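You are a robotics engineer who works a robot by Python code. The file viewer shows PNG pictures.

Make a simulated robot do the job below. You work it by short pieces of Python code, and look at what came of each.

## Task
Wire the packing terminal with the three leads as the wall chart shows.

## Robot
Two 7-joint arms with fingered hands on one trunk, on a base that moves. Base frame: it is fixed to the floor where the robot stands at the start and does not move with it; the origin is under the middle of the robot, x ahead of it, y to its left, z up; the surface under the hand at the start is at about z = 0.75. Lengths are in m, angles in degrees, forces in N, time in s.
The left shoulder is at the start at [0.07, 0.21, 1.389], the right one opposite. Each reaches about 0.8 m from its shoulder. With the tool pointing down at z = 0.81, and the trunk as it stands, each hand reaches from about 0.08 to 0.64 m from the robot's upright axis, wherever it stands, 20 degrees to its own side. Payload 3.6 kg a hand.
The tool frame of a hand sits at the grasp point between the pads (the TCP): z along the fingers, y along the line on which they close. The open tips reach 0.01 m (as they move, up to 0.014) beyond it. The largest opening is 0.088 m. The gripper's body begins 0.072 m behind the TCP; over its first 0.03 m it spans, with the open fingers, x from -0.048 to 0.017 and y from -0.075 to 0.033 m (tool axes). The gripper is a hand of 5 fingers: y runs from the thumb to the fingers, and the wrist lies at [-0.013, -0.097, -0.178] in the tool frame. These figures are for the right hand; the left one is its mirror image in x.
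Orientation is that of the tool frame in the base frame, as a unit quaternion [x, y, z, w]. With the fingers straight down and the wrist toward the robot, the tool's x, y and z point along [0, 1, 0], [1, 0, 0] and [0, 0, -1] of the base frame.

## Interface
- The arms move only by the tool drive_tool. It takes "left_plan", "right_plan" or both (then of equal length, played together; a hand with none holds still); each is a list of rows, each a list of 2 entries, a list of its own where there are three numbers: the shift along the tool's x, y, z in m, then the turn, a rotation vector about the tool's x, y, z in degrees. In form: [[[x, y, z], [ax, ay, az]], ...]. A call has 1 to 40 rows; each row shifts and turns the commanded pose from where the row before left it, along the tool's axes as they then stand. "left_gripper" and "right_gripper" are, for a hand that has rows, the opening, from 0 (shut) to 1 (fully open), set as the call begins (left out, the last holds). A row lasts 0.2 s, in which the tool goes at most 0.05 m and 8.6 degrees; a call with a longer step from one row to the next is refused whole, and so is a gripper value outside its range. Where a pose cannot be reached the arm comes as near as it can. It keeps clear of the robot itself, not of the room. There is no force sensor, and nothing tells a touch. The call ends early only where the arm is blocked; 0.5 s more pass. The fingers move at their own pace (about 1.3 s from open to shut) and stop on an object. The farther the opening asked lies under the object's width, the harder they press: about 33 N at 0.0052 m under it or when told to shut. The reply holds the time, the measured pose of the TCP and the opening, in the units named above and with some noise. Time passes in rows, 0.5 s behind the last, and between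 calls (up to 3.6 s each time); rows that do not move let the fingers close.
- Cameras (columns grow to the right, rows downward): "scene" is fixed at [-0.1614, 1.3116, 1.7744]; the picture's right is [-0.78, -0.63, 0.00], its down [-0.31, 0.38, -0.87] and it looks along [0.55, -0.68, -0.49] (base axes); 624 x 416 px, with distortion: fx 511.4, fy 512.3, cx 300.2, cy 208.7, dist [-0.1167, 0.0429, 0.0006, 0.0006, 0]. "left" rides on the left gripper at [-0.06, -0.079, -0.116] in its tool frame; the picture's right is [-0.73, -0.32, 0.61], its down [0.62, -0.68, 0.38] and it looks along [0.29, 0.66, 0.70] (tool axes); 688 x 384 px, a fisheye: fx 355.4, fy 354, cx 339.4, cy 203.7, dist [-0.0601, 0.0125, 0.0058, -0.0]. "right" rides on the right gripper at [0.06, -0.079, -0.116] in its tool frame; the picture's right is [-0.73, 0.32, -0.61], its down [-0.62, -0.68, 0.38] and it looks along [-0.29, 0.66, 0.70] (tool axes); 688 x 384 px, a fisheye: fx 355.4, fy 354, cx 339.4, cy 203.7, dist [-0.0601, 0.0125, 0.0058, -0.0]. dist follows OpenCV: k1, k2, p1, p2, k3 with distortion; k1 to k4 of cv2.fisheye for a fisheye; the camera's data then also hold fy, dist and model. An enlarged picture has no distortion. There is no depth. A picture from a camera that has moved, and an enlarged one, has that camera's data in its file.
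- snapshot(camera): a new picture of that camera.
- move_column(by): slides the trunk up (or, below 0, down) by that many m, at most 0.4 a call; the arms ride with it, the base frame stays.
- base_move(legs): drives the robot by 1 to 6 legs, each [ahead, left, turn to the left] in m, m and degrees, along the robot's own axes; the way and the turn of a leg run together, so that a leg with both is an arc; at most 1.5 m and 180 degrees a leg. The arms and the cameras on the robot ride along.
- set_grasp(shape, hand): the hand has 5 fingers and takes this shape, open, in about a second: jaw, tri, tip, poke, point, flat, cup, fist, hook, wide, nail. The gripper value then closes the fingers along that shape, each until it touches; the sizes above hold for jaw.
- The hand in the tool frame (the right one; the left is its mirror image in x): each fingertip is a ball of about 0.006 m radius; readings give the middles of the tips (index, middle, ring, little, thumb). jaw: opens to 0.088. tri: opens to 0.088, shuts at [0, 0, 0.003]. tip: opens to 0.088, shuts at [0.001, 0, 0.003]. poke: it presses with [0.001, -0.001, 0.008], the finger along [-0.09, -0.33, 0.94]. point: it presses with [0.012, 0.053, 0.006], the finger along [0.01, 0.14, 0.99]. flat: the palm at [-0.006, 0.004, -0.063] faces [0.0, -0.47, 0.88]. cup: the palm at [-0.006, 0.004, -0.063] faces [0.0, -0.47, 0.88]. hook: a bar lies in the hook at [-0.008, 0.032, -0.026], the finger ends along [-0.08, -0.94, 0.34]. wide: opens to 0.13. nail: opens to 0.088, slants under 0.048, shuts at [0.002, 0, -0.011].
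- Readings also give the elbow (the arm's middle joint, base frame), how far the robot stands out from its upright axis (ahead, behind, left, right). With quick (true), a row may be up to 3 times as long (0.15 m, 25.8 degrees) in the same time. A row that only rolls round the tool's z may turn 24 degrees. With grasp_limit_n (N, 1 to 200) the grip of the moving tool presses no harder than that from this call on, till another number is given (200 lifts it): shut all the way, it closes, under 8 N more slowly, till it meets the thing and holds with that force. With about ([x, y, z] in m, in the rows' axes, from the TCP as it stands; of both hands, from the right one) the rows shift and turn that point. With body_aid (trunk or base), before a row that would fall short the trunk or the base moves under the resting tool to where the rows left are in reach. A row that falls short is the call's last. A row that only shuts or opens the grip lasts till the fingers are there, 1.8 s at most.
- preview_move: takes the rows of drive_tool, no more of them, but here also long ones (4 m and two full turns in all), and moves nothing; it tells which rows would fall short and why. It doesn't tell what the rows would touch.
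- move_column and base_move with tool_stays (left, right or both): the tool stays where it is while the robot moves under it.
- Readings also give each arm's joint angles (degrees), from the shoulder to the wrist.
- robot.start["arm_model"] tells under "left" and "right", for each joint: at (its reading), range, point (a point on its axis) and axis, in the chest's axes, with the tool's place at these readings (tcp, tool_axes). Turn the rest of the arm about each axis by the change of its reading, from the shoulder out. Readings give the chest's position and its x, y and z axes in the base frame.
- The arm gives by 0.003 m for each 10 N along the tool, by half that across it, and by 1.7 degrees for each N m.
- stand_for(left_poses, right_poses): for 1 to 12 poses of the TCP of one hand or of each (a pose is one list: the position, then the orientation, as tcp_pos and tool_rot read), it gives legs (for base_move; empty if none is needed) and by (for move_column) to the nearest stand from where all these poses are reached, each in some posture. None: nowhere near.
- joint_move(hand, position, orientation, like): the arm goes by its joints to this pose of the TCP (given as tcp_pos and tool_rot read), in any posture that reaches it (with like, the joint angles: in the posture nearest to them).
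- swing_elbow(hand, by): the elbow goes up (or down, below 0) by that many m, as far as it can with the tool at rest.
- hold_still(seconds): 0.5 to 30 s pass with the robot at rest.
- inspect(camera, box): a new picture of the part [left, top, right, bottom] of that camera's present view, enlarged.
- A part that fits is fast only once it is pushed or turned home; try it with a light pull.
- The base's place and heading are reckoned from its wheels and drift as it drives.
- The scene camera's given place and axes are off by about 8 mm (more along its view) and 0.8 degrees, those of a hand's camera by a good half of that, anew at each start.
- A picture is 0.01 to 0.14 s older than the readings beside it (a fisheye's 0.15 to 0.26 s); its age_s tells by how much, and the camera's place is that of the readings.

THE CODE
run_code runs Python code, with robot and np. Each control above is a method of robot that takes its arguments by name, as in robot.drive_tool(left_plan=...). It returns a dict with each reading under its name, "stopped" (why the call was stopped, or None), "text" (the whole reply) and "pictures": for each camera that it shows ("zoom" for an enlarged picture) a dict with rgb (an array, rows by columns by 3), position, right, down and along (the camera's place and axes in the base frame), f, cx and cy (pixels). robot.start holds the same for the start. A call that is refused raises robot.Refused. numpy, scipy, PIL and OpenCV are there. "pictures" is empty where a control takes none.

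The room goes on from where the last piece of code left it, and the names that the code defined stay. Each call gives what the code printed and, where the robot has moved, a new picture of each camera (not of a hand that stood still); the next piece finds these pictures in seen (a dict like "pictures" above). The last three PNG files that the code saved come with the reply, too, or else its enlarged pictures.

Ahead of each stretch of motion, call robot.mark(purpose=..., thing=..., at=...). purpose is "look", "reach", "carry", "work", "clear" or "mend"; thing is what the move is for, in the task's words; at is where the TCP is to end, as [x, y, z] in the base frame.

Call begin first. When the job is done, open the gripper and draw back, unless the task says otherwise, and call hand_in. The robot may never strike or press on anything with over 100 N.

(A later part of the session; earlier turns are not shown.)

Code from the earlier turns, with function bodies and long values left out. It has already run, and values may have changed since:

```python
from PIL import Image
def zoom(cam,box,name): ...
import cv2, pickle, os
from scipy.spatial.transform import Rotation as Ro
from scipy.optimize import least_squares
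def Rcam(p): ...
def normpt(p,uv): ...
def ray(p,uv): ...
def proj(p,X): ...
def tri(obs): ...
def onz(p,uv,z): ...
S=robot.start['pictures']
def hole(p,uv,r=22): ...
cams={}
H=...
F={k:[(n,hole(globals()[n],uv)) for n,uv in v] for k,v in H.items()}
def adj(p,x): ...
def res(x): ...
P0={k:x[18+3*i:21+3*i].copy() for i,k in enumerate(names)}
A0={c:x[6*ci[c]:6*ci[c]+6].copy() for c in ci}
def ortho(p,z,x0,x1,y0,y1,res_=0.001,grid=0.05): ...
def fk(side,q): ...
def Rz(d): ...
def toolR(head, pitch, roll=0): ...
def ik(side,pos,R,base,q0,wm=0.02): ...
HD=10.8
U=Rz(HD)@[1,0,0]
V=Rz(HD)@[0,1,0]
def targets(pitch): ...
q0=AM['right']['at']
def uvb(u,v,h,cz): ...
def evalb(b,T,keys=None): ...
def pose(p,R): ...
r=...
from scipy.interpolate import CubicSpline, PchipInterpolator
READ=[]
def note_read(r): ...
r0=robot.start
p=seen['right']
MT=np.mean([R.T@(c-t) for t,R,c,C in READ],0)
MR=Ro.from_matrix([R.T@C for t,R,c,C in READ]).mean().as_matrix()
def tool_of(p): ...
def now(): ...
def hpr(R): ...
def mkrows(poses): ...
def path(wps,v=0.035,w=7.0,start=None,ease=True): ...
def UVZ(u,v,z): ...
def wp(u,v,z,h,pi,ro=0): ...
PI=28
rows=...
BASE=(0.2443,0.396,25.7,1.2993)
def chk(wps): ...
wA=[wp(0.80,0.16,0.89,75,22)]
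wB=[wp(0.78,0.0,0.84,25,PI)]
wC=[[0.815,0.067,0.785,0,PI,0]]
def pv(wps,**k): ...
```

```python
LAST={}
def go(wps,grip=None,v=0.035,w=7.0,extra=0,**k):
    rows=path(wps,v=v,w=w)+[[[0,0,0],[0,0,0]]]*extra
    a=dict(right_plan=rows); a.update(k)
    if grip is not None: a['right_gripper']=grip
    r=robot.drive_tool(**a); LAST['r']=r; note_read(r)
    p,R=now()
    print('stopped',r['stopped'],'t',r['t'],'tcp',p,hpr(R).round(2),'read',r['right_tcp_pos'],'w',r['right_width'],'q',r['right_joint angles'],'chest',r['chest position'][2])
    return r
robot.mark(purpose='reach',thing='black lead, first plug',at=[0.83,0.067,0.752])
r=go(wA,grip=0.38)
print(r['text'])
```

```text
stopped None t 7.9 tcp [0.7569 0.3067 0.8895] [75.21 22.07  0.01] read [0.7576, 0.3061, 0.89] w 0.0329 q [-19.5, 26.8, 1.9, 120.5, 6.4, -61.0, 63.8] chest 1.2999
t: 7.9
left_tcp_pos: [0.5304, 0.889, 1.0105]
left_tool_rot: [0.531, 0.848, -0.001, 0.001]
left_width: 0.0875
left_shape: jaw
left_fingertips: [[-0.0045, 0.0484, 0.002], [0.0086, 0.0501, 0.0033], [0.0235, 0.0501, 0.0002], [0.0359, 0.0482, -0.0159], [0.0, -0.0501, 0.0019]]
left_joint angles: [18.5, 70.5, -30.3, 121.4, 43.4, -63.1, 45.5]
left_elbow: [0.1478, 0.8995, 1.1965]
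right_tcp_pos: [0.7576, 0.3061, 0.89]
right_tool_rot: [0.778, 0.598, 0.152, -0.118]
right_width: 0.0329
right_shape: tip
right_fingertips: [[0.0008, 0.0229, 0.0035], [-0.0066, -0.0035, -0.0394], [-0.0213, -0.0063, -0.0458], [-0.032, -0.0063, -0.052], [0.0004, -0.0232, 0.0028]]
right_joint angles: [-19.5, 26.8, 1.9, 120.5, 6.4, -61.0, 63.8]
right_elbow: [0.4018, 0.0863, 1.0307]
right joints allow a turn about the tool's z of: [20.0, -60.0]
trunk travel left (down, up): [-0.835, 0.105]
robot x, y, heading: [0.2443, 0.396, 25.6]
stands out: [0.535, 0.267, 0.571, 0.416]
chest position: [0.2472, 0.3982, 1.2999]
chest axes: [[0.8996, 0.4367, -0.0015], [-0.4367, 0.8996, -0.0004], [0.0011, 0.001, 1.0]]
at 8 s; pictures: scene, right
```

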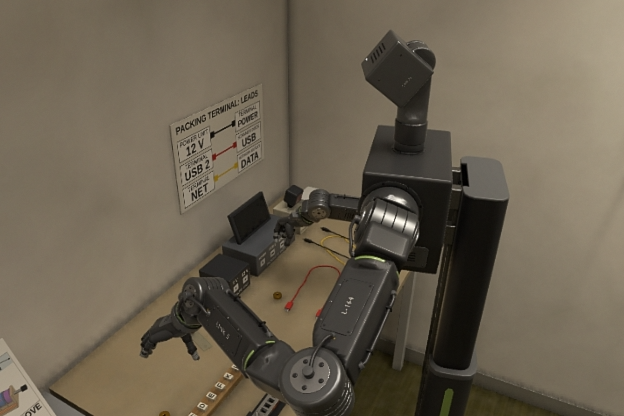

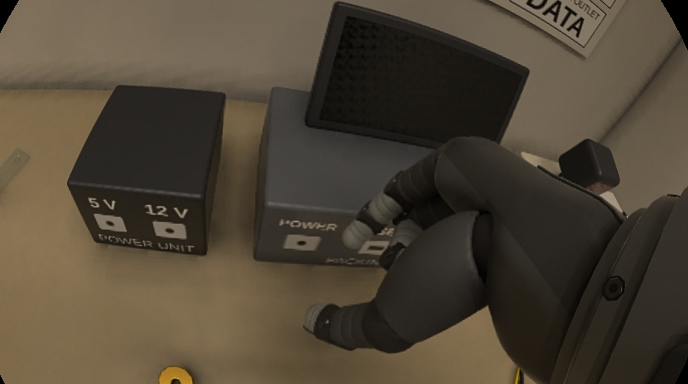

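```python
VIEWS=[]   # each: dict(cam,pos,R,stand)
OBS=[]     # (view idx, feature, normalised xy, sigma in rad)
ZS={}
MC={'right':np.zeros(6),'left':np.zeros(6),'scene':np.zeros(6)}   # mount corrections, camera axes
def corr(p,x):
    q=dict(p); R=Rcam(p)
    q['position']=np.array(p['position'])+R@x[:3]; R2=R@Ro.from_rotvec(x[3:6]).as_matrix()
    q['right'],q['down'],q['along']=R2.T
    return q
for c in MC:
    R=Rcam(S[c]); MC[c]=np.r_[R.T@A0[c][:3],R.T@A0[c][3:]]
def newview(cam):
    p=robot.snapshot(camera=cam)['pictures'][cam]
    VIEWS.append(dict(cam=cam,p=p,stand=STAND,d=np.zeros(6))); return len(VIEWS)-1
def cp(vi,p=None):
    vw=VIEWS[vi]; return corr(corr(p if p is not None else vw['p'],vw['d']),MC[vw['cam']])
def look(vi,X,half=57,name=None):
    vw=VIEWS[vi]; uv=proj(cp(vi),X); h,w_=vw['p']['rgb'].shape[:2]
    if not(0<uv[0]<w_ and 0<uv[1]<h): return None
    hx=half; hy=half if vw['cam']!='scene' else half*2/3
    b=[max(0,uv[0]-hx),max(0,uv[1]-hy),min(w_,uv[0]+hx),min(h,uv[1]+hy)]
    z=robot.inspect(camera=vw['cam'],box=[int(round(a)) for a in b])['pictures']['zoom']
    if name: Image.fromarray(z['rgb']).save(name)
    return z
PW={k:v.copy() for k,v in P0.items()}
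Z=np.array([0,0,1.])
def rect(pc,X,hw=0.02,hh=0.016,res_=0.0001):
    a=np.arange(-hw,hw+1e-9,res_); b=np.arange(-hh,hh+1e-9,res_)
    A,B=np.meshgrid(a,b); Pts=X-A.reshape(-1,1)*V-B.reshape(-1,1)*Z
    uv=proj(pc,Pts).reshape(len(b),len(a),2).astype(np.float32)
    return cv2.remap(pc['rgb'],uv[...,0],uv[...,1],cv2.INTER_CUBIC),a,b
STAND=1
v1=newview('right')
tiles=[]
for k in ['5V','12V','POWER']:
    z=look(v1,PW[k]); ZS[(v1,k)]=z
    tiles.append(rect(cp(v1,z),PW[k],0.025,0.025,0.000125)[0])
Image.fromarray(np.hstack(tiles)).save('t.png')
z=look(v1,now()[0],half=70,name='z1.png')
```

```text
at 8 s; pictures: t.png, z1.png
```

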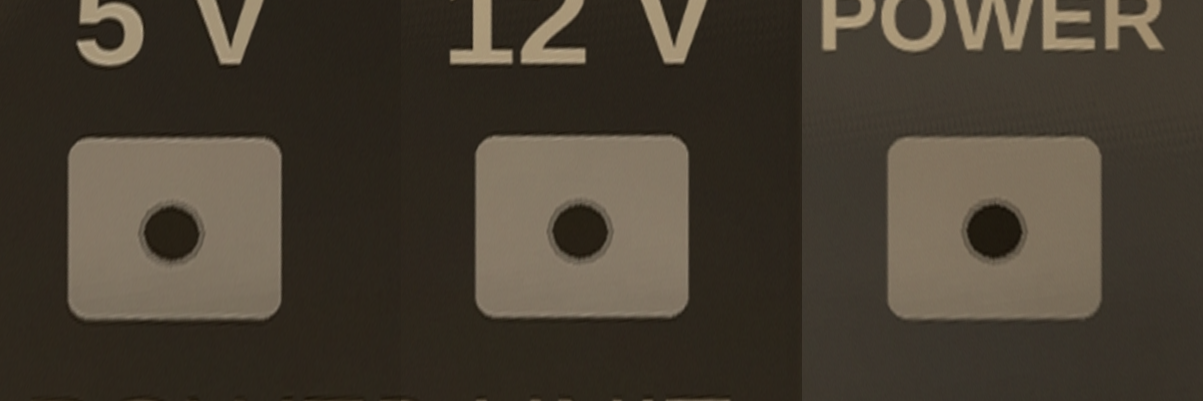

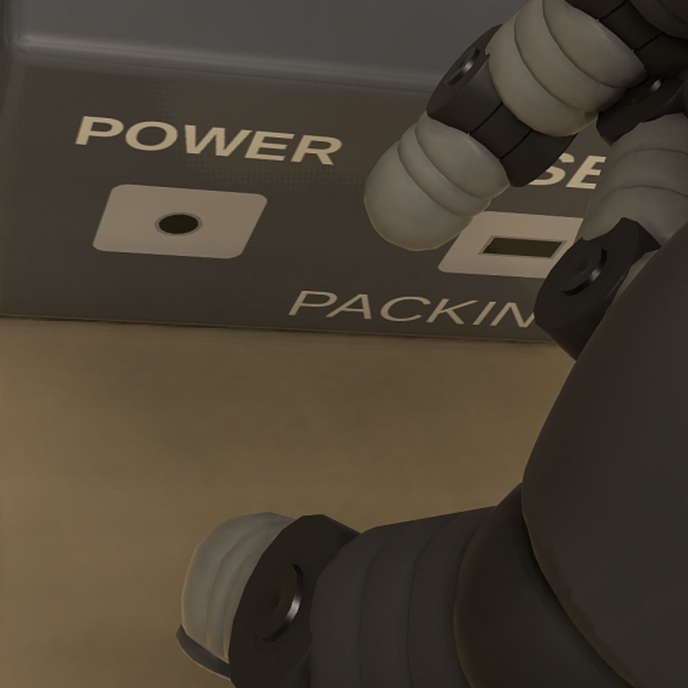

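```python
def dethole(vi,k,z=None,show=None):
    z=z if z is not None else ZS[(vi,k)]
    pc=cp(vi,z); im,a,b=rect(pc,PW[k],0.022,0.02,0.0001)
    g=cv2.GaussianBlur(im.astype(np.float32).mean(2),(0,0),2)
    # dark blob enclosed by the light bezel
    best=None
    hi=np.percentile(g[100:300,100:340],75); lo=np.percentile(g[100:300,100:340],1)
    m=(g<lo+(hi-lo)*0.33).astype(np.uint8)
    n,lab,st,ce=cv2.connectedComponentsWithStats(m,connectivity=4)
    for i in range(1,n):
        if 2200<st[i,4]<14000 and st[i,2]<170 and st[i,3]<125 and st[i,4]>0.7*st[i,2]*st[i,3]:
            d=np.hypot(ce[i][0]-220,ce[i][1]-200)
            if best is None or d<best[0]: best=(d,i)
    if best is None:
        if show is not None: show.append(im)
        return None
    i=best[1]; c=ce[i]
    X=PW[k]-(a[0]+c[0]*1e-4)*V-(b[0]+c[1]*1e-4)*Z
    if show is not None:
        im=im.copy(); cv2.drawMarker(im,(int(round(c[0])),int(round(c[1]))),(0,255,0),cv2.MARKER_CROSS,14); cv2.putText(im,'%s %.1fx%.1f'%(k,st[i,2]/10,st[i,3]/10),(5,20),0,0.6,(0,255,0)); show.append(im)
    return normpt(z,proj(pc,X))[:2]
SOCK=['5V','12V','POWER','USB1','USB2','NET','DOCK','PHONE','DATA']
CAND={}
def survey(vi,keys=SOCK,name='t.png'):
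    tl=[]
    for k in keys:
        z=ZS.get((vi,k)) or look(vi,PW[k])
        if z is None: continue
        ZS[(vi,k)]=z; n=dethole(vi,k,show=tl)
        if n is not None: CAND[(vi,k)]=n
    if tl:
        while len(tl)%3: tl.append(np.zeros_like(tl[0]))
        im=np.vstack([np.hstack(tl[i:i+3]) for i in range(0,len(tl),3)])
        Image.fromarray(im).resize((im.shape[1]*2//3,im.shape[0]*2//3)).save(name)
    print(vi,[k for (v_,k) in CAND if v_==vi])
survey(v1,['5V','12V','POWER'],'t1.png')
r=go(wB)
v2=newview('right'); survey(v2,name='t2.png')
```

```text
0 ['5V', '12V', 'POWER']
stopped None t 10.7 tcp [0.7652 0.1468 0.8387] [24.71 27.96 -0.09] read [0.7641, 0.1457, 0.8409] w 0.0329 q [-23.3, 13.4, 17.2, 110.2, -18.0, -62.5, 98.9] chest 1.2998
1 ['POWER', 'USB1', 'USB2', 'NET', 'DOCK', 'PHONE', 'DATA']
at 11 s; pictures: scene, right, t1.png, t2.png
```

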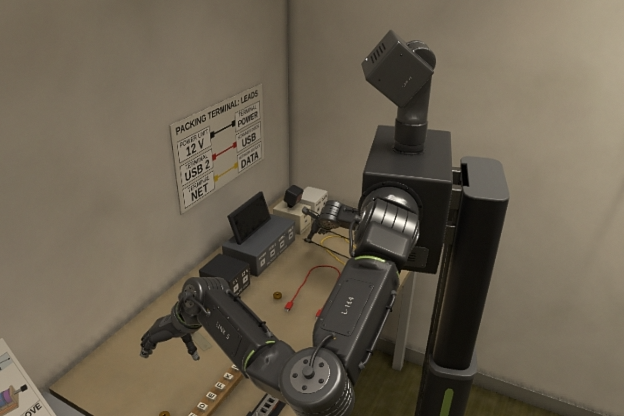

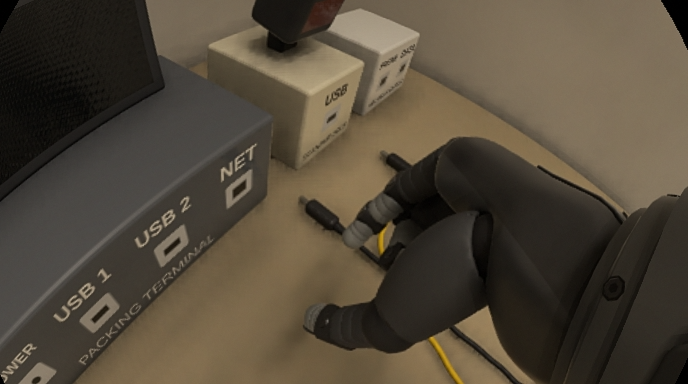

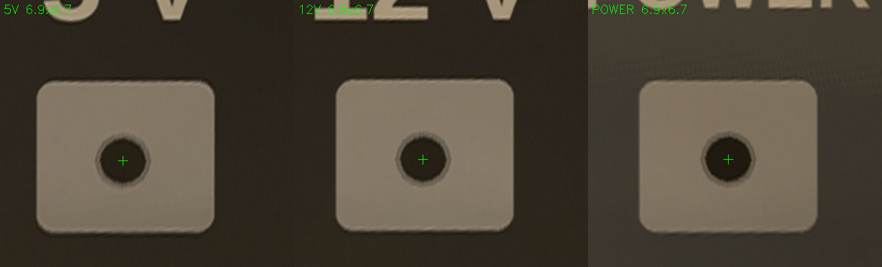

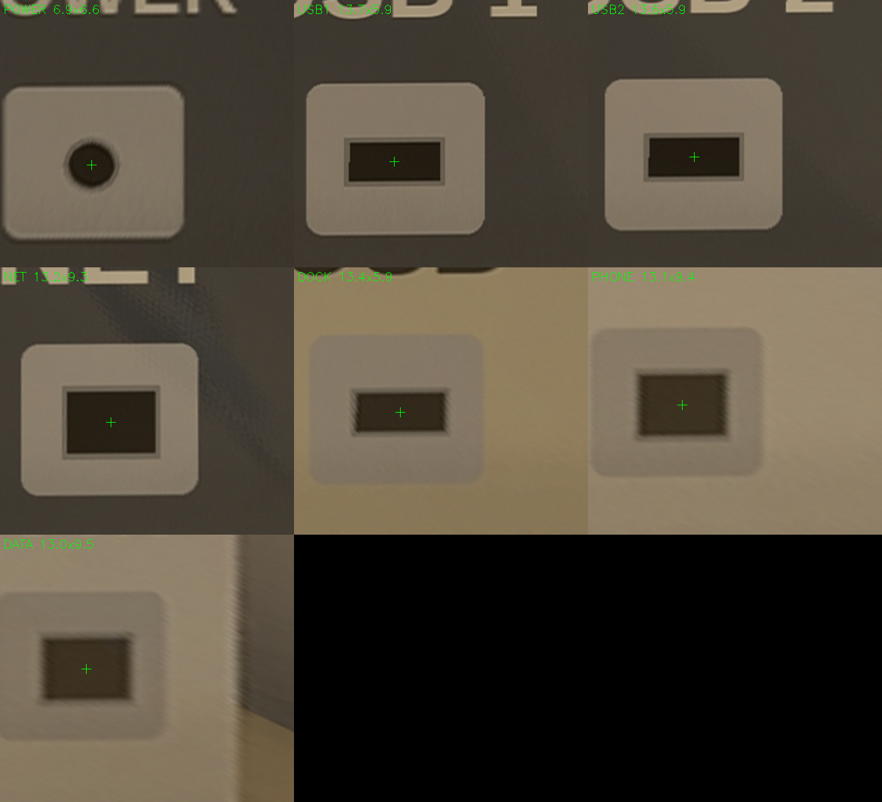

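```python
from scipy.sparse import lil_matrix
# start views
SV={}
for c in ['scene','left','right']:
    VIEWS.append(dict(cam=c,p=S[c],stand=0,d=np.zeros(6))); SV[c]=len(VIEWS)-1
OB={}
for k,v_ in F.items():
    for n,uv in v_:
        z=globals()[n]
        if k in H or k in ('brass','termBR','termBL','dockBR','dockBL','dockTL','dockTR') or k[0]=='Y':
            OB[(SV[cams[n]],k if k[0]!='Y' else k+'_0')]=(normpt(z,uv)[:2],(0.7 if k in H else 2.0)/z['f'])
for k in list(PW):
    if k[0]=='Y': PW[k+'_0']=PW.pop(k)
ST={0:np.zeros(6),1:np.zeros(6)}; REF=1
def vpose(vw,d,mc,st):
    R=Rcam(vw['p']); t=np.array(vw['p']['position'],float)
    t=t+R@d[:3]; R=R@Ro.from_rotvec(d[3:]).as_matrix()
    t=t+R@mc[:3]; R=R@Ro.from_rotvec(mc[3:]).as_matrix()
    Q=Ro.from_rotvec(st[3:]).as_matrix(); c0=np.array([0.25,0.4,0.75])
    return Q@(t-c0)+c0+st[:3],Q@R
def cp(vi,p=None):
    vw=VIEWS[vi]; t,R=vpose(vw,vw['d'],MC[vw['cam']],ST[vw['stand']])
    q=dict(p if p is not None else vw['p']); q['position']=t; q['right'],q['down'],q['along']=R.T
    return q
def accept(vi,keys=None):
    for (v_,k),n in CAND.items():
        if v_==vi and (keys is None or k in keys): OB[(vi,k)]=(n,0.0004)
def ba(verbose=True):
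    global U,V,HD
    fs=sorted({k for _,k in OB}); vs=sorted({v_ for v_,_ in OB}); sts=[s for s in ST if s!=REF]; cs=list(MC)
    x0=np.r_[np.concatenate([MC[c] for c in cs]),np.concatenate([ST[s] for s in sts]),np.concatenate([VIEWS[v_]['d'] for v_ in vs]),np.concatenate([PW[k] for k in fs]),np.radians(HD)]
    def un(x):
        i=0; mc={};st={REF:np.zeros(6)};d={};pw={}
        for c in cs: mc[c]=x[i:i+6]; i+=6
        for s in sts: st[s]=x[i:i+6]; i+=6
        for v_ in vs: d[v_]=x[i:i+6]; i+=6
        for k in fs: pw[k]=x[i:i+3]; i+=3
        return mc,st,d,pw,x[-1]
    keys=list(OB)
    def res(x):
        mc,st,d,pw,hd=un(x); r=[]
        ps={v_:vpose(VIEWS[v_],d[v_],mc[VIEWS[v_]['cam']],st[VIEWS[v_]['stand']]) for v_ in vs}
        for (v_,k) in keys:
            n,s=OB[(v_,k)]; t,R=ps[v_]; c=R.T@(pw[k]-t); r.append((c[:2]/c[2]-n)/s/np.sqrt(1+n@n))
        for c in cs:
            s=1 if c=='scene' else 0.55
            r.append(mc[c][:3]/(0.005*s)); r.append(mc[c][3:]/np.radians(0.5*s))
        for s in sts: r.append(st[s]/np.array([0.01,0.01,0.0005,0.001,0.001,0.02]))
        for v_ in vs:
            s=VIEWS[v_].get('s',1)
            r.append(d[v_][:3]/(0.0008*s)); r.append(d[v_][3:]/np.radians(0.15*s))
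        Pp=np.array([pw[k] for k in SOCK]); u_=Pp@[np.cos(hd),np.sin(hd),0]
        r.append((Pp[:,2]-Pp[:,2].mean())/0.0005); r.append((u_-u_.mean())/0.0005)
        return np.concatenate(r)
    sol=least_squares(res,x0,x_scale=0.001,method='lm')
    mc,st,d,pw,hd=un(sol.x); MC.update(mc); ST.update(st); PW.update(pw)
    for v_ in vs: VIEWS[v_]['d']=d[v_]
    HD=np.degrees(hd); U=Rz(HD)@[1,0,0]; V=Rz(HD)@[0,1,0]
    cov=np.linalg.inv(sol.jac.T@sol.jac); sd=un(np.sqrt(np.diag(cov)))
    if verbose:
        print('rms',np.sqrt(np.mean(sol.fun**2)).round(2),'max',np.abs(sol.fun).max().round(1),'HD',round(HD,2))
        print('MC right',MC['right'][:3]*1e3,np.degrees(MC['right'][3:]),'sd',sd[0]['right'][:3]*1e3,np.degrees(sd[0]['right'][3:]))
        for s in sts: print('ST',s,ST[s][:3]*1e3,np.degrees(ST[s][3:]))
        for v_ in vs[-6:]: print('view',v_,VIEWS[v_]['cam'],(d[v_][:3]*1e3).round(2),np.degrees(d[v_][3:]).round(2))
        for k in SOCK: print(k,PW[k],'uv',(PW[k]@U).round(4),(PW[k]@V).round(4),(sd[3][k]*1e3).round(1))
accept(v1); accept(v2); ba()
for k in ['termBR','termBL','dockBR','dockBL','brass']: print(k,PW[k])
zB=look(v2,[0.835,0.07,0.75],half=45,name='z1.png')
```

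```text
rms 0.4 max 1.6 HD 11.0
MC right [-3.9871 -0.7751  0.5369] [-0.172  -0.0183 -0.3139] sd [1.4942 1.6167 1.9472] [0.1408 0.161  0.162 ]
ST 0 [-0.3405  0.9739  0.0266] [-0.0073 -0.0049  0.1743]
view 0 right [-0.51  0.17  0.1 ] [ 0.01 -0.08 -0.11]
view 1 right [ 0.27 -0.43  0.09] [-0.02  0.07  0.11]
view 2 scene [-0.11 -0.04  0.06] [-0.   -0.02  0.  ]
view 3 left [-0.1  -0.13  0.02] [ 0.03 -0.13 -0.08]
view 4 right [-0.1   0.2  -0.15] [-0.04  0.01 -0.1 ]
5V [0.8015 0.468  0.7846] uv 0.8761 0.3065 [1.7 1.5 2.5]
12V [0.8114 0.4166 0.7846] uv 0.876 0.2542 [1.6 1.5 2.5]
POWER [0.8314 0.314  0.7848] uv 0.8761 0.1496 [1.6 1.5 2.5]
USB1 [0.8435 0.2519 0.7847] uv 0.876 0.0863 [1.6 1.5 2.6]
USB2 [0.8558 0.1886 0.7847] uv 0.8761 0.0219 [1.6 1.6 2.6]
NET [0.8679 0.1264 0.7845] uv 0.8761 -0.0416 [1.6 1.7 2.5]
DOCK [0.89   0.0126 0.7846] uv 0.876 -0.1575 [1.8 2.  2.5]
PHONE [ 0.9098 -0.0894  0.7846] uv 0.8761 -0.2613 [2.  2.3 2.6]
DATA [ 0.9202 -0.1428  0.7846] uv 0.876 -0.3158 [2.2 2.5 2.6]
termBR [0.8774 0.0934 0.7438]
termBL [0.8268 0.3471 0.7455]
dockBR [ 0.9016 -0.0288  0.7438]
dockBL [0.8837 0.053  0.7457]
brass [0.7042 0.3848 0.7586]
at 11 s; pictures: z1.png
```

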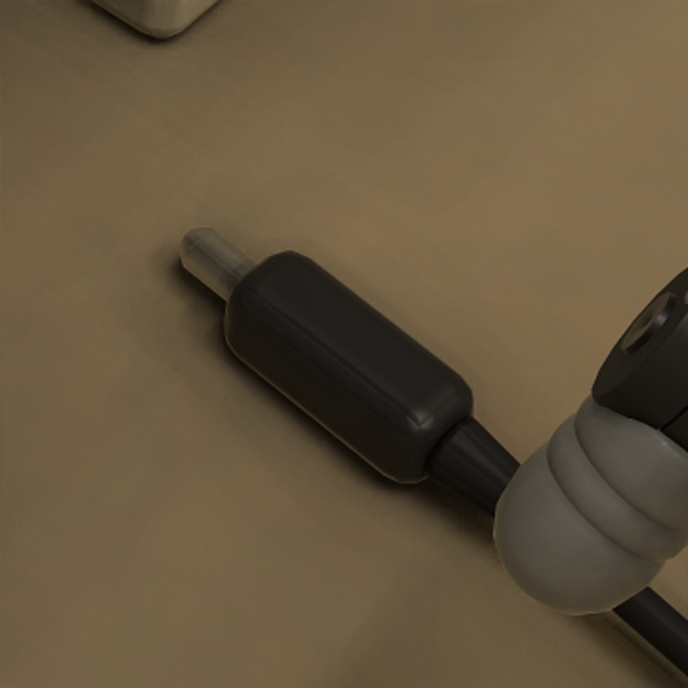

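```python
r=go([[0.816,0.073,0.780,2,PI,0]],v=0.03,w=6)
v3=newview('right'); survey(v3,['USB2','NET','DOCK','PHONE','DATA'],name='t2.png')
zB3=look(v3,[0.835,0.073,0.751],half=62,name='z1.png')
print(r['right_fingertips'])
pT,RT=now(); tips=np.array(r['right_fingertips'])
zF3=look(v3,pT,half=70)
im=zF3['rgb'].copy()
pc=corr(zF3,MC['right'])
for t_ in tips[[0,4]]:
    X=pT+RT@t_; uv=proj(pc,X); rr=0.006/np.linalg.norm(X-pc['position'])*pc['f']
    cv2.circle(im,(int(uv[0]),int(uv[1])),int(rr),(0,255,0),1)
Image.fromarray(im).save('z2.png')
```

```text
stopped None t 12.3 tcp [0.815  0.0703 0.7811] [ 2.11 28.28 -0.18] read [0.8138, 0.07, 0.7826] w 0.0329 q [-6.3, 12.7, 23.6, 82.4, -28.6, -61.0, 113.0] chest 1.3004
5 ['NET', 'DOCK', 'PHONE', 'DATA']
[[0.0008, 0.0229, 0.0035], [-0.0066, -0.0035, -0.0394], [-0.0213, -0.0063, -0.0458], [-0.032, -0.0063, -0.052], [0.0004, -0.0232, 0.0028]]
at 12 s; pictures: scene, right, t2.png, z1.png, z2.png
```

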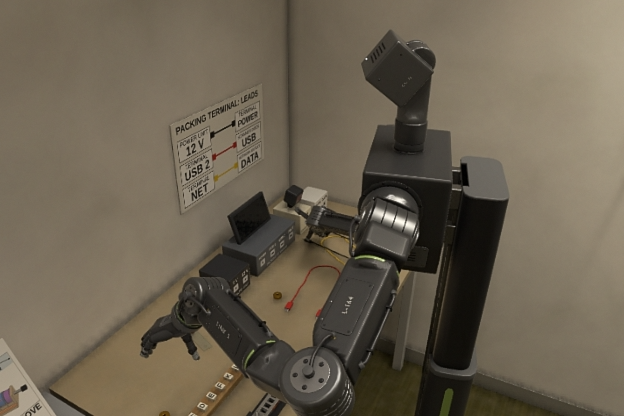

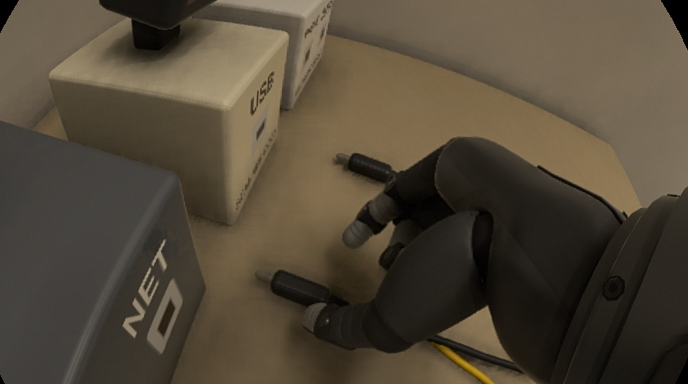

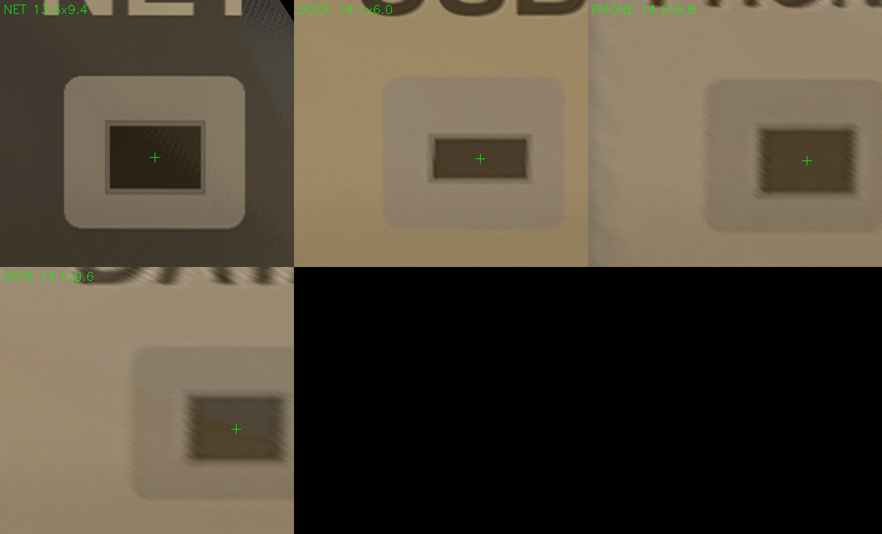

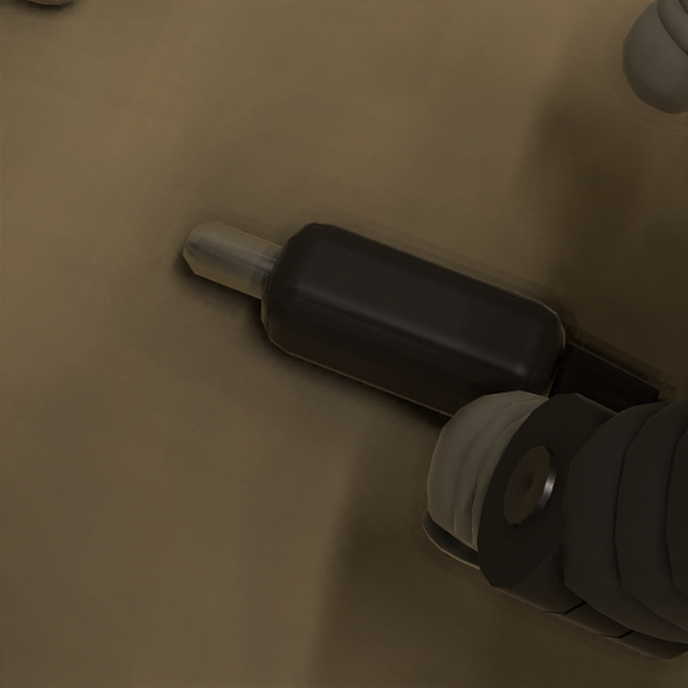

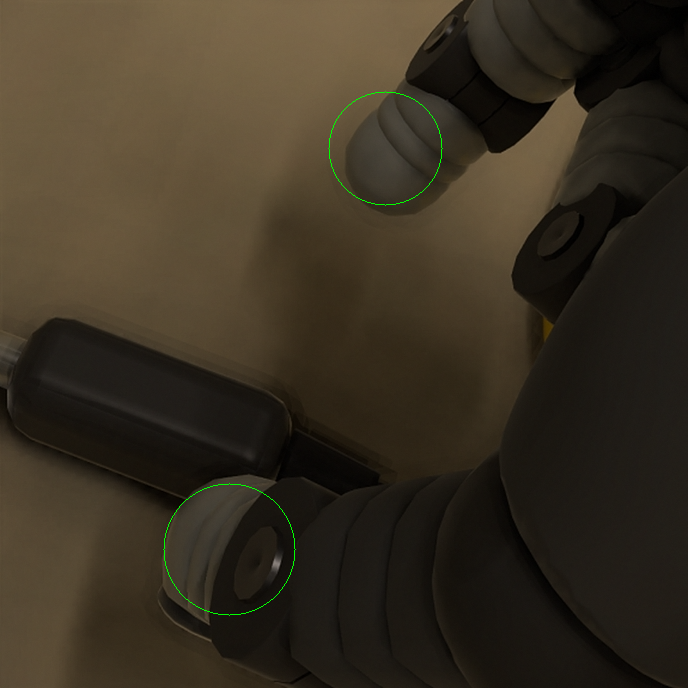

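```python
for t,R,c,C in READ: print(R.T@(c-t),np.degrees(Ro.from_matrix(MR.T@R.T@C).as_rotvec()))
MT=np.array([0.06,-0.079,-0.116]); MR=Ro.from_matrix([R.T@C for t,R,c,C in READ]).mean().as_matrix()
accept(v3,['NET','DOCK','PHONE']); ba()
ang=np.linspace(0,2*np.pi,240,endpoint=False); ND=np.stack([np.cos(ang),np.sin(ang)],1)
# plug frame: origin at the centre of the body's front face, x toward the tip, z up
def parts(D):
    L,W,Hh,r=D['L'],D['W'],D['H'],D['r']
    body=np.array([[x,y,z] for x in(-r,-L+r) for y in(-W/2+r,W/2-r) for z in(-Hh/2+r,Hh/2-r)])
    tl,tw,th,ch,cl=D['tl'],D['tw'],D['th'],D['ch'],D['cl']
    if D['round']:
        a=np.linspace(0,2*np.pi,24,endpoint=False)
        tip=np.array([[x,rr*np.cos(b),rr*np.sin(b)] for x,rr in((0,tw/2),(tl-cl,tw/2),(tl,tw/2-ch)) for b in a])
    else:
        tip=np.array([[x,sy*(tw/2-c),sz*(th/2-c)] for x,c in((0,0),(tl-cl,0),(tl,ch)) for sy in(-1,1) for sz in(-1,1)])
    return {'body':(body,r),'tip':(tip,0.0)}
def pR(a): return Ro.from_euler('ZYX',a,degrees=True).as_matrix()   # yaw, pitch(nose down +), roll
def sil_res(pc,uvs,Pts,r):
    C=Rcam(pc); o=np.array(pc['position']); uvs=np.array(uvs,float)
    d=np.c_[(uvs[:,0]-pc['cx'])/pc['f'],(uvs[:,1]-pc['cy'])/pc['f'],np.ones(len(uvs))]@C.T; d/=np.linalg.norm(d,axis=1)[:,None]
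    e1=np.cross(C[:,1],d); e1/=np.linalg.norm(e1,axis=1)[:,None]; e2=np.cross(d,e1)
    Q=Pts-o; q=np.stack([e1@Q.T,e2@Q.T],2)
    h=(q@ND.T).max(1)
    j=h.argmin(1); out=[]
    # refine the direction
    for i in range(len(uvs)):
        a=ang[j[i]]+np.linspace(-0.03,0.03,61); out.append(-(q[i]@np.stack([np.cos(a),np.sin(a)])).max(0).min()-r)
    return np.array(out)
sph=np.array([[np.cos(a)*np.cos(b),np.sin(a)*np.cos(b),np.sin(b)] for a in np.linspace(0,2*np.pi,24,endpoint=False) for b in np.linspace(-np.pi/2,np.pi/2,13)])
def outline(pc,Pts,r):
    X=(Pts[:,None]+r*sph[None]).reshape(-1,3) if r>0 else Pts
    return cv2.convexHull(proj(pc,X).astype(np.float32))[:,0]
def drawplug(pc,pos,R,D,im=None,col=(0,255,0)):
    im=pc['rgb'].copy() if im is None else im
    for k,(Pt,r) in parts(D).items():
        cv2.polylines(im,[np.round(outline(pc,Pt@R.T+pos,r)*16).astype(np.int32)],True,col,1,cv2.LINE_AA,4)
    return im
def bright(im,g=0.65): return (255*(im/255.)**g).astype(np.uint8)
def fitplug(obs,pos,a,D,free=(),sig_a=(30,10,10),sig_p=(0.02,0.02,0.02),dsig=0.001,sig=0.0001):
    # obs: list of (camera, {'body':[uv..],'tip':[uv..]})
    D=dict(D); x0=np.r_[pos,np.radians(a),[D[k] for k in free]]
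    def res(x):
        Dd=dict(D); Dd.update(zip(free,x[6:])); R=pR(np.degrees(x[3:6])); pp=parts(Dd); r=[]
        for pc,pts in obs:
            s=max(sig,np.linalg.norm(x0[:3]-pc['position'])/pc['f']*1.2)
            for k,uv in pts.items():
                if len(uv): r.append(sil_res(pc,uv,pp[k][0]@R.T+x[:3],pp[k][1])/s)
        r.append((x[:3]-x0[:3])/sig_p); r.append((x[3:6]-x0[3:6])/np.radians(sig_a)); r.append((x[6:]-x0[6:])/dsig)
        return np.concatenate(r)
    sc=np.r_[[0.001]*3,[0.03]*3,[0.001]*len(free)]
    sol=least_squares(lambda y:res(x0+(y-1)*sc),np.ones(len(x0)),loss='soft_l1',diff_step=0.02)
    x=x0+(sol.x-1)*sc; D.update(zip(free,x[6:]))
    sd=np.sqrt(np.diag(np.linalg.inv(sol.jac.T@sol.jac)))*sc
    print('fit rms %.2f'%np.sqrt(np.mean(sol.fun**2)),'pos',x[:3],'ypr',np.degrees(x[3:6]).round(1),'sd',(sd[:3]*1e3).round(2),np.degrees(sd[3:6]).round(1),{k:round(D[k]*1e3,2) for k in free})
    return x[:3],np.degrees(x[3:6]),D
DB=dict(L=0.03,W=0.013,H=0.013,r=0.0035,tl=0.0095,tw=0.0055,th=0.0055,ch=0.001,cl=0.0015,round=True)
oB2={'body':[(235,287),(225,325),(231,349),(280,391),(340,441),(385,476),(410,483),(471,400),(460,375),(400,326),(340,278),(305,254),(285,251),(265,261)],'tip':[(181,250),(184,267),(205,284),(222,297),(190,233),(208,228),(230,244),(250,259)]}
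oB3={'body':[(262,305),(268,338),(290,354),(350,378),(420,406),(564,340),(556,311),(535,299),(460,269),(390,243),(335,224),(310,223),(289,239)],'tip':[(182,254),(190,236),(203,224),(218,222),(250,234),(275,243),(195,274),(225,285),(255,296)]}
oS={'body':[(132,275),(140,262),(150,260),(190,272),(220,283),(210,326),(170,316),(137,304)],'tip':[(108,270),(116,262),(130,266),(112,280),(128,285)]}
pB,aB,DB=fitplug([(cp(v2,zB),oB2),(cp(v3,zB3),oB3)],[0.847,0.073,0.751],[2,0,0],DB,free=('L','W','H','r','tl','tw','ch','cl'),sig_a=(30,3,2))
Image.fromarray(np.hstack([bright(drawplug(cp(v2,zB),pB,pR(aB),DB)),bright(drawplug(cp(v3,zB3),pB,pR(aB),DB))])).save('z1.png')
print('table z',pB[2]-DB['H']/2, 'socket-0.04',PW['NET'][2]-0.04)
```

```text
[ 0.0588 -0.0785 -0.1171] [ 0.0215  0.1087 -0.0683]
[ 0.0608 -0.0771 -0.1185] [-0.0215 -0.1087  0.0683]
[ 0.06   -0.0788 -0.117 ] [ 0.0796  0.0648 -0.1517]
[ 0.0597 -0.0787 -0.1152] [ 0.1959 -0.0434  0.0072]
[ 0.0602 -0.0783 -0.1157] [ 0.0789  0.1064 -0.0698]
rms 0.4 max 1.6 HD 10.93
MC right [-4.3484 -0.4379 -0.2337] [-0.1968  0.0041 -0.2925] sd [1.2073 1.5314 1.8352] [0.1218 0.1567 0.1573]
ST 0 [-0.1108  2.2935  0.0368] [-0.0072 -0.0061  0.1414]
view 0 right [-0.49 -0.01  0.02] [ 0.03 -0.08 -0.09]
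view 1 right [ 0.73 -0.35 -0.3 ] [-0.02  0.13  0.11]
view 2 scene [-0.1  -0.05  0.1 ] [-0.   -0.02  0.  ]
view 3 left [-0.09 -0.12 -0.01] [ 0.03 -0.13 -0.08]
view 4 right [-0.12  0.14 -0.17] [-0.03  0.01 -0.09]
view 5 right [-0.49  0.18  0.43] [-0.04 -0.05 -0.02]
5V [0.8008 0.4682 0.7855] uv 0.875 0.3078 [1.5 1.3 2.4]
12V [0.8106 0.4169 0.7855] uv 0.875 0.2556 [1.4 1.2 2.4]
POWER [0.8305 0.3144 0.7856] uv 0.8751 0.1512 [1.3 1.2 2.4]
USB1 [0.8425 0.2524 0.7856] uv 0.875 0.088 [1.2 1.2 2.5]
USB2 [0.8547 0.1892 0.7855] uv 0.8751 0.0237 [1.2 1.2 2.4]
NET [0.8667 0.1271 0.7855] uv 0.875 -0.0396 [1.2 1.3 2.4]
DOCK [0.8886 0.0134 0.7855] uv 0.875 -0.1554 [1.3 1.5 2.4]
PHONE [ 0.9083 -0.0884  0.7855] uv 0.875 -0.259 [1.5 1.7 2.5]
DATA [ 0.9186 -0.1418  0.7855] uv 0.875 -0.3134 [1.6 1.9 2.5]
fit rms 0.67 pos [0.8455 0.0747 0.751 ] ypr [2.7 3.3 0.3] sd [0.17 0.14 0.25] [0.7 1.2 1.9] {'L': np.float64(29.73), 'W': np.float64(12.1), 'H': np.float64(12.18), 'r': np.float64(4.04), 'tl': np.float64(9.38), 'tw': np.float64(5.43), 'ch': np.float64(1.19), 'cl': np.float64(1.34)}
table z 0.7449050723722433 socket-0.04 0.7454647705810661
at 12 s; pictures: z1.png
```

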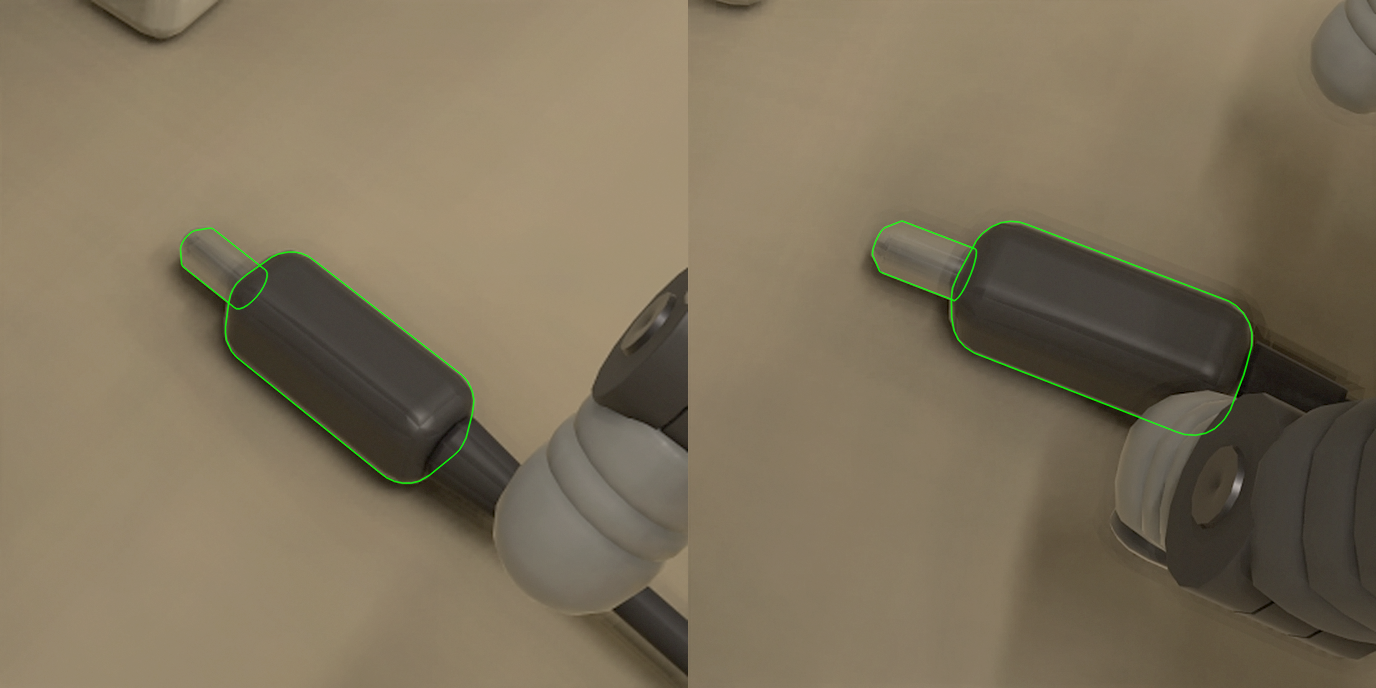

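```python
def ftoverlay(z,tips,rad=0.006):
    pT,RT=tool_of(z); im=bright(z['rgb']).copy(); pc=corr(z,MC['right'])
    for t_ in np.array(tips)[[0,4]]:
        cv2.polylines(im,[np.round(outline(pc,(pT+RT@t_)[None],rad)*16).astype(np.int32)],True,(0,255,0),1,cv2.LINE_AA,4)
    return im
pT,RT=now()
zi=look(v3,pT+RT@tips[0],half=30); zt=look(v3,pT+RT@tips[4],half=35)
Image.fromarray(np.hstack([ftoverlay(zi,tips),ftoverlay(zt,tips)])).save('z1.png'); print(zi['f'],zt['f'])
```

```text
2566.5 2566.5
at 12 s; pictures: z1.png
```

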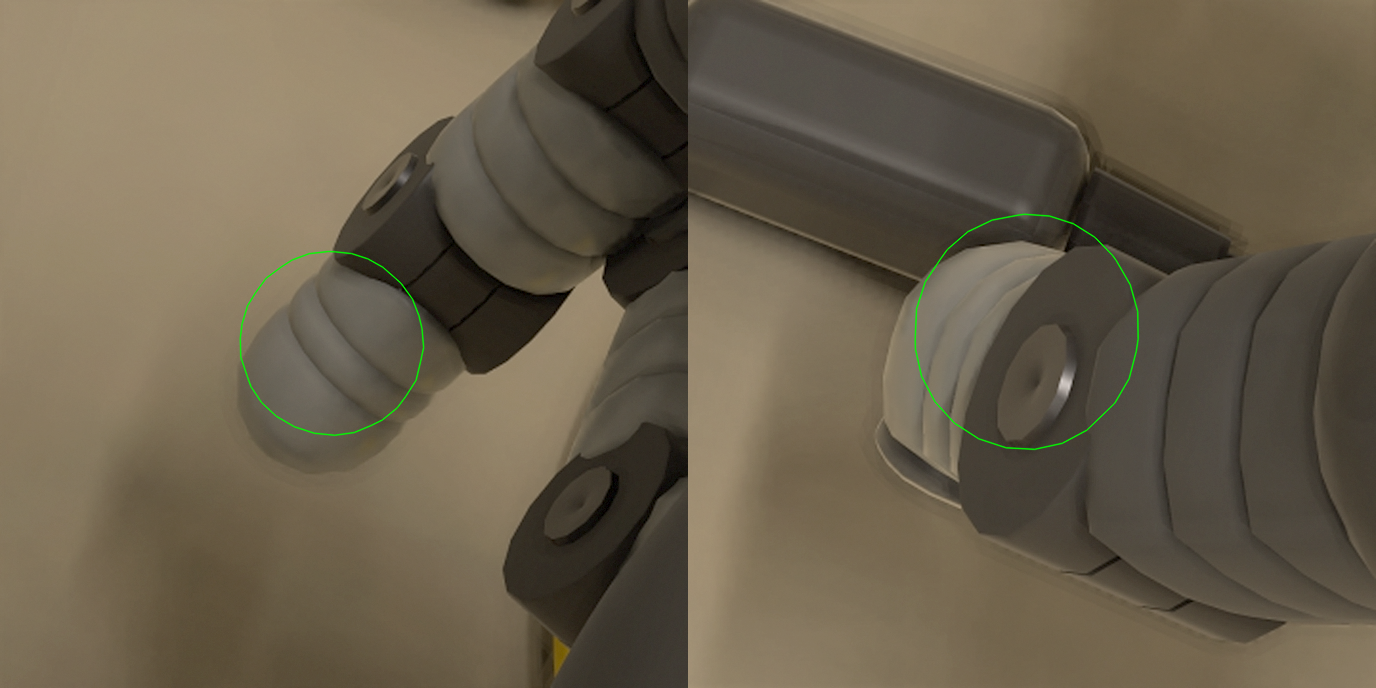

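```python
FT=[(tips[0],normpt(zi,(325,386))[:2]),(tips[4],normpt(zt,(318,365))[:2])]
import inspect as _i
def ftres(mc):
    t=MT+MR@mc[:3]; R=MR@Ro.from_rotvec(mc[3:]).as_matrix(); r=[]
    for X,n in FT:
        c=R.T@(X-t); r.append((c[:2]/c[2]-n)*c[2]/0.0007)
    return np.concatenate(r)
def ba(verbose=True):
    global U,V,HD
    fs=sorted({k for _,k in OB}); vs=sorted({v_ for v_,_ in OB}); sts=[s for s in ST if s!=REF]; cs=list(MC)
    x0=np.r_[np.concatenate([MC[c] for c in cs]),np.concatenate([ST[s] for s in sts]),np.concatenate([VIEWS[v_]['d'] for v_ in vs]),np.concatenate([PW[k] for k in fs]),np.radians(HD)]
    def un(x):
        i=0; mc={};st={REF:np.zeros(6)};d={};pw={}
        for c in cs: mc[c]=x[i:i+6]; i+=6
        for s in sts: st[s]=x[i:i+6]; i+=6
        for v_ in vs: d[v_]=x[i:i+6]; i+=6
        for k in fs: pw[k]=x[i:i+3]; i+=3
        return mc,st,d,pw,x[-1]
    keys=list(OB)
    def res(x):
        mc,st,d,pw,hd=un(x); r=[]
        ps={v_:vpose(VIEWS[v_],d[v_],mc[VIEWS[v_]['cam']],st[VIEWS[v_]['stand']]) for v_ in vs}
        for (v_,k) in keys:
            n,s=OB[(v_,k)]; t,R=ps[v_]; c=R.T@(pw[k]-t); r.append((c[:2]/c[2]-n)/s/np.sqrt(1+n@n))
        for c in cs:
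            s=1 if c=='scene' else 0.55
            r.append(mc[c][:3]/(0.005*s)); r.append(mc[c][3:]/np.radians(0.5*s))
        for s in sts: r.append(st[s]/np.array([0.01,0.01,0.0005,0.001,0.001,0.02]))
        for v_ in vs:
            s=VIEWS[v_].get('s',1)
            r.append(d[v_][:3]/(0.0007*s)); r.append(d[v_][3:]/np.radians(0.12*s))
        Pp=np.array([pw[k] for k in SOCK]); u_=Pp@[np.cos(hd),np.sin(hd),0]
        r.append((Pp[:,2]-Pp[:,2].mean())/0.0003); r.append((u_-u_.mean())/0.0003)
        r.append(ftres(mc['right']))
        return np.concatenate(r)
    sc=0.001
    sol=least_squares(lambda y:res(x0+(y-1)*sc),np.ones(len(x0)),method='lm',diff_step=1e-3,max_nfev=len(x0)*8)
    mc,st,d,pw,hd=un(x0+(sol.x-1)*sc); MC.update(mc); ST.update(st); PW.update(pw)
    for v_ in vs: VIEWS[v_]['d']=d[v_]
    HD=np.degrees(hd); U=Rz(HD)@[1,0,0]; V=Rz(HD)@[0,1,0]
    cov=np.linalg.inv(sol.jac.T@sol.jac); sd=un(np.sqrt(np.diag(cov))*sc)
    print('rms',np.sqrt(np.mean(sol.fun**2)).round(2),'max',np.abs(sol.fun).max().round(1),'HD',round(HD,2),'ft',ftres(MC['right']).round(1))
    print('MC right',(MC['right'][:3]*1e3).round(2),np.degrees(MC['right'][3:]).round(2),'sd',(sd[0]['right'][:3]*1e3).round(2),np.degrees(sd[0]['right'][3:]).round(2))
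    for v_ in vs[-3:]: print('view',v_,VIEWS[v_]['cam'],(d[v_][:3]*1e3).round(2),np.degrees(d[v_][3:]).round(2))
    if verbose:
        for s in sts: print('ST',s,ST[s][:3]*1e3,np.degrees(ST[s][3:]))
        for k in SOCK: print(k,PW[k],'uv',(PW[k]@U).round(4),(PW[k]@V).round(4),(sd[3][k]*1e3).round(1))
ba()
pB,aB,_=fitplug([(cp(v2,zB),oB2),(cp(v3,zB3),oB3)],pB,[2.7,0,0],DB,sig_a=(30,2,2))
def tool_v(vi):
    vw=VIEWS[vi]; t,R=vpose(vw,vw['d'],np.zeros(6),ST[vw['stand']]); R=R@MR.T; return t-R@MT,R
print(tool_v(v3)[0],hpr(tool_v(v3)[1]),now()[0])
```

```text
rms 0.43 max 1.9 HD 10.9 ft [-0.6 -0.9  0.7 -0. ]
MC right [-3.82 -2.89 -1.76] [-0.22  0.07 -0.3 ] sd [0.56 0.63 1.47] [0.1  0.14 0.14]
view 3 left [-0.17 -0.11 -0.03] [ 0.04 -0.1  -0.06]
view 4 right [-0.07  0.17 -0.15] [-0.02 -0.01 -0.07]
view 5 right [-0.74  0.31  0.23] [-0.04 -0.07 -0.03]
ST 0 [-0.4858  1.1912  0.084 ] [-0.0058 -0.012   0.1087]
5V [0.8014 0.4673 0.7883] uv 0.8753 0.3074 [1.2 1.  1.7]
12V [0.8112 0.4161 0.7883] uv 0.8753 0.2553 [1.1 0.9 1.7]
POWER [0.831  0.3137 0.7884] uv 0.8753 0.151 [0.9 0.8 1.7]
USB1 [0.8429 0.2517 0.7884] uv 0.8753 0.0878 [0.8 0.8 1.7]
USB2 [0.8551 0.1886 0.7884] uv 0.8753 0.0236 [0.8 0.9 1.7]
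NET [0.867  0.1265 0.7883] uv 0.8753 -0.0396 [0.8 1.  1.7]
DOCK [0.8889 0.013  0.7884] uv 0.8753 -0.1553 [0.9 1.2 1.7]
PHONE [ 0.9085 -0.0888  0.7884] uv 0.8753 -0.2589 [1.  1.5 1.7]
DATA [ 0.9187 -0.1421  0.7884] uv 0.8753 -0.3133 [1.1 1.6 1.7]
fit rms 0.73 pos [0.8458 0.0742 0.7539] ypr [2.5 3.7 0.1] sd [0.09 0.12 0.21] [0.4 0.7 1.5] {}
[0.8146 0.0697 0.7819] [ 2.1389 28.3243 -0.0414] [0.814  0.0692 0.7825]
at 12 s; pictures: none, as the robot has not moved
```

```python
PCo=np.array([0.0006,0,0.003])
def go(wps,grip=None,v=0.035,w=7.0,extra=0,start=None,**k):
    rows=path(wps,v=v,w=w,start=start)+[[[0,0,0],[0,0,0]]]*extra
    a=dict(right_plan=rows); a.update(k)
    if grip is not None: a['right_gripper']=grip
    r=robot.drive_tool(**a); LAST['r']=r; note_read(r)
    p,R=now()
    print('stopped',r['stopped'],'t',r['t'],'tcp',p,hpr(R).round(2),'read',r['right_tcp_pos'],'w',r['right_width'],'q',r['right_joint angles'],'chest',r['chest position'][2])
    print('tips',r['right_fingertips'][0],r['right_fingertips'][4])
    return r
pc_=pB+pR(aB)@[-0.014,0,0]; pc_[2]=0.755
tgt=pc_-toolR(aB[0],PI)@PCo; print(tgt)
r=go([list(tgt)+[aB[0],PI,0]],v=0.012,start=tool_v(v3))
v4=newview('right'); zB4=look(v4,pB-0.008*U,half=70,name='z1.png')
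```

```text
[0.8299 0.0735 0.7574]
stopped None t 13.6 tcp [0.828  0.0739 0.7615] [ 2.11 27.97  0.24] read [0.8284, 0.0753, 0.7603] w 0.0333 q [-1.9, 13.3, 22.7, 73.5, -30.8, -57.1, 115.6] chest 1.3
tips [0.0008, 0.0229, 0.0035] [0.0002, -0.0231, 0.0036]
at 14 s; pictures: scene, right, z1.png
```

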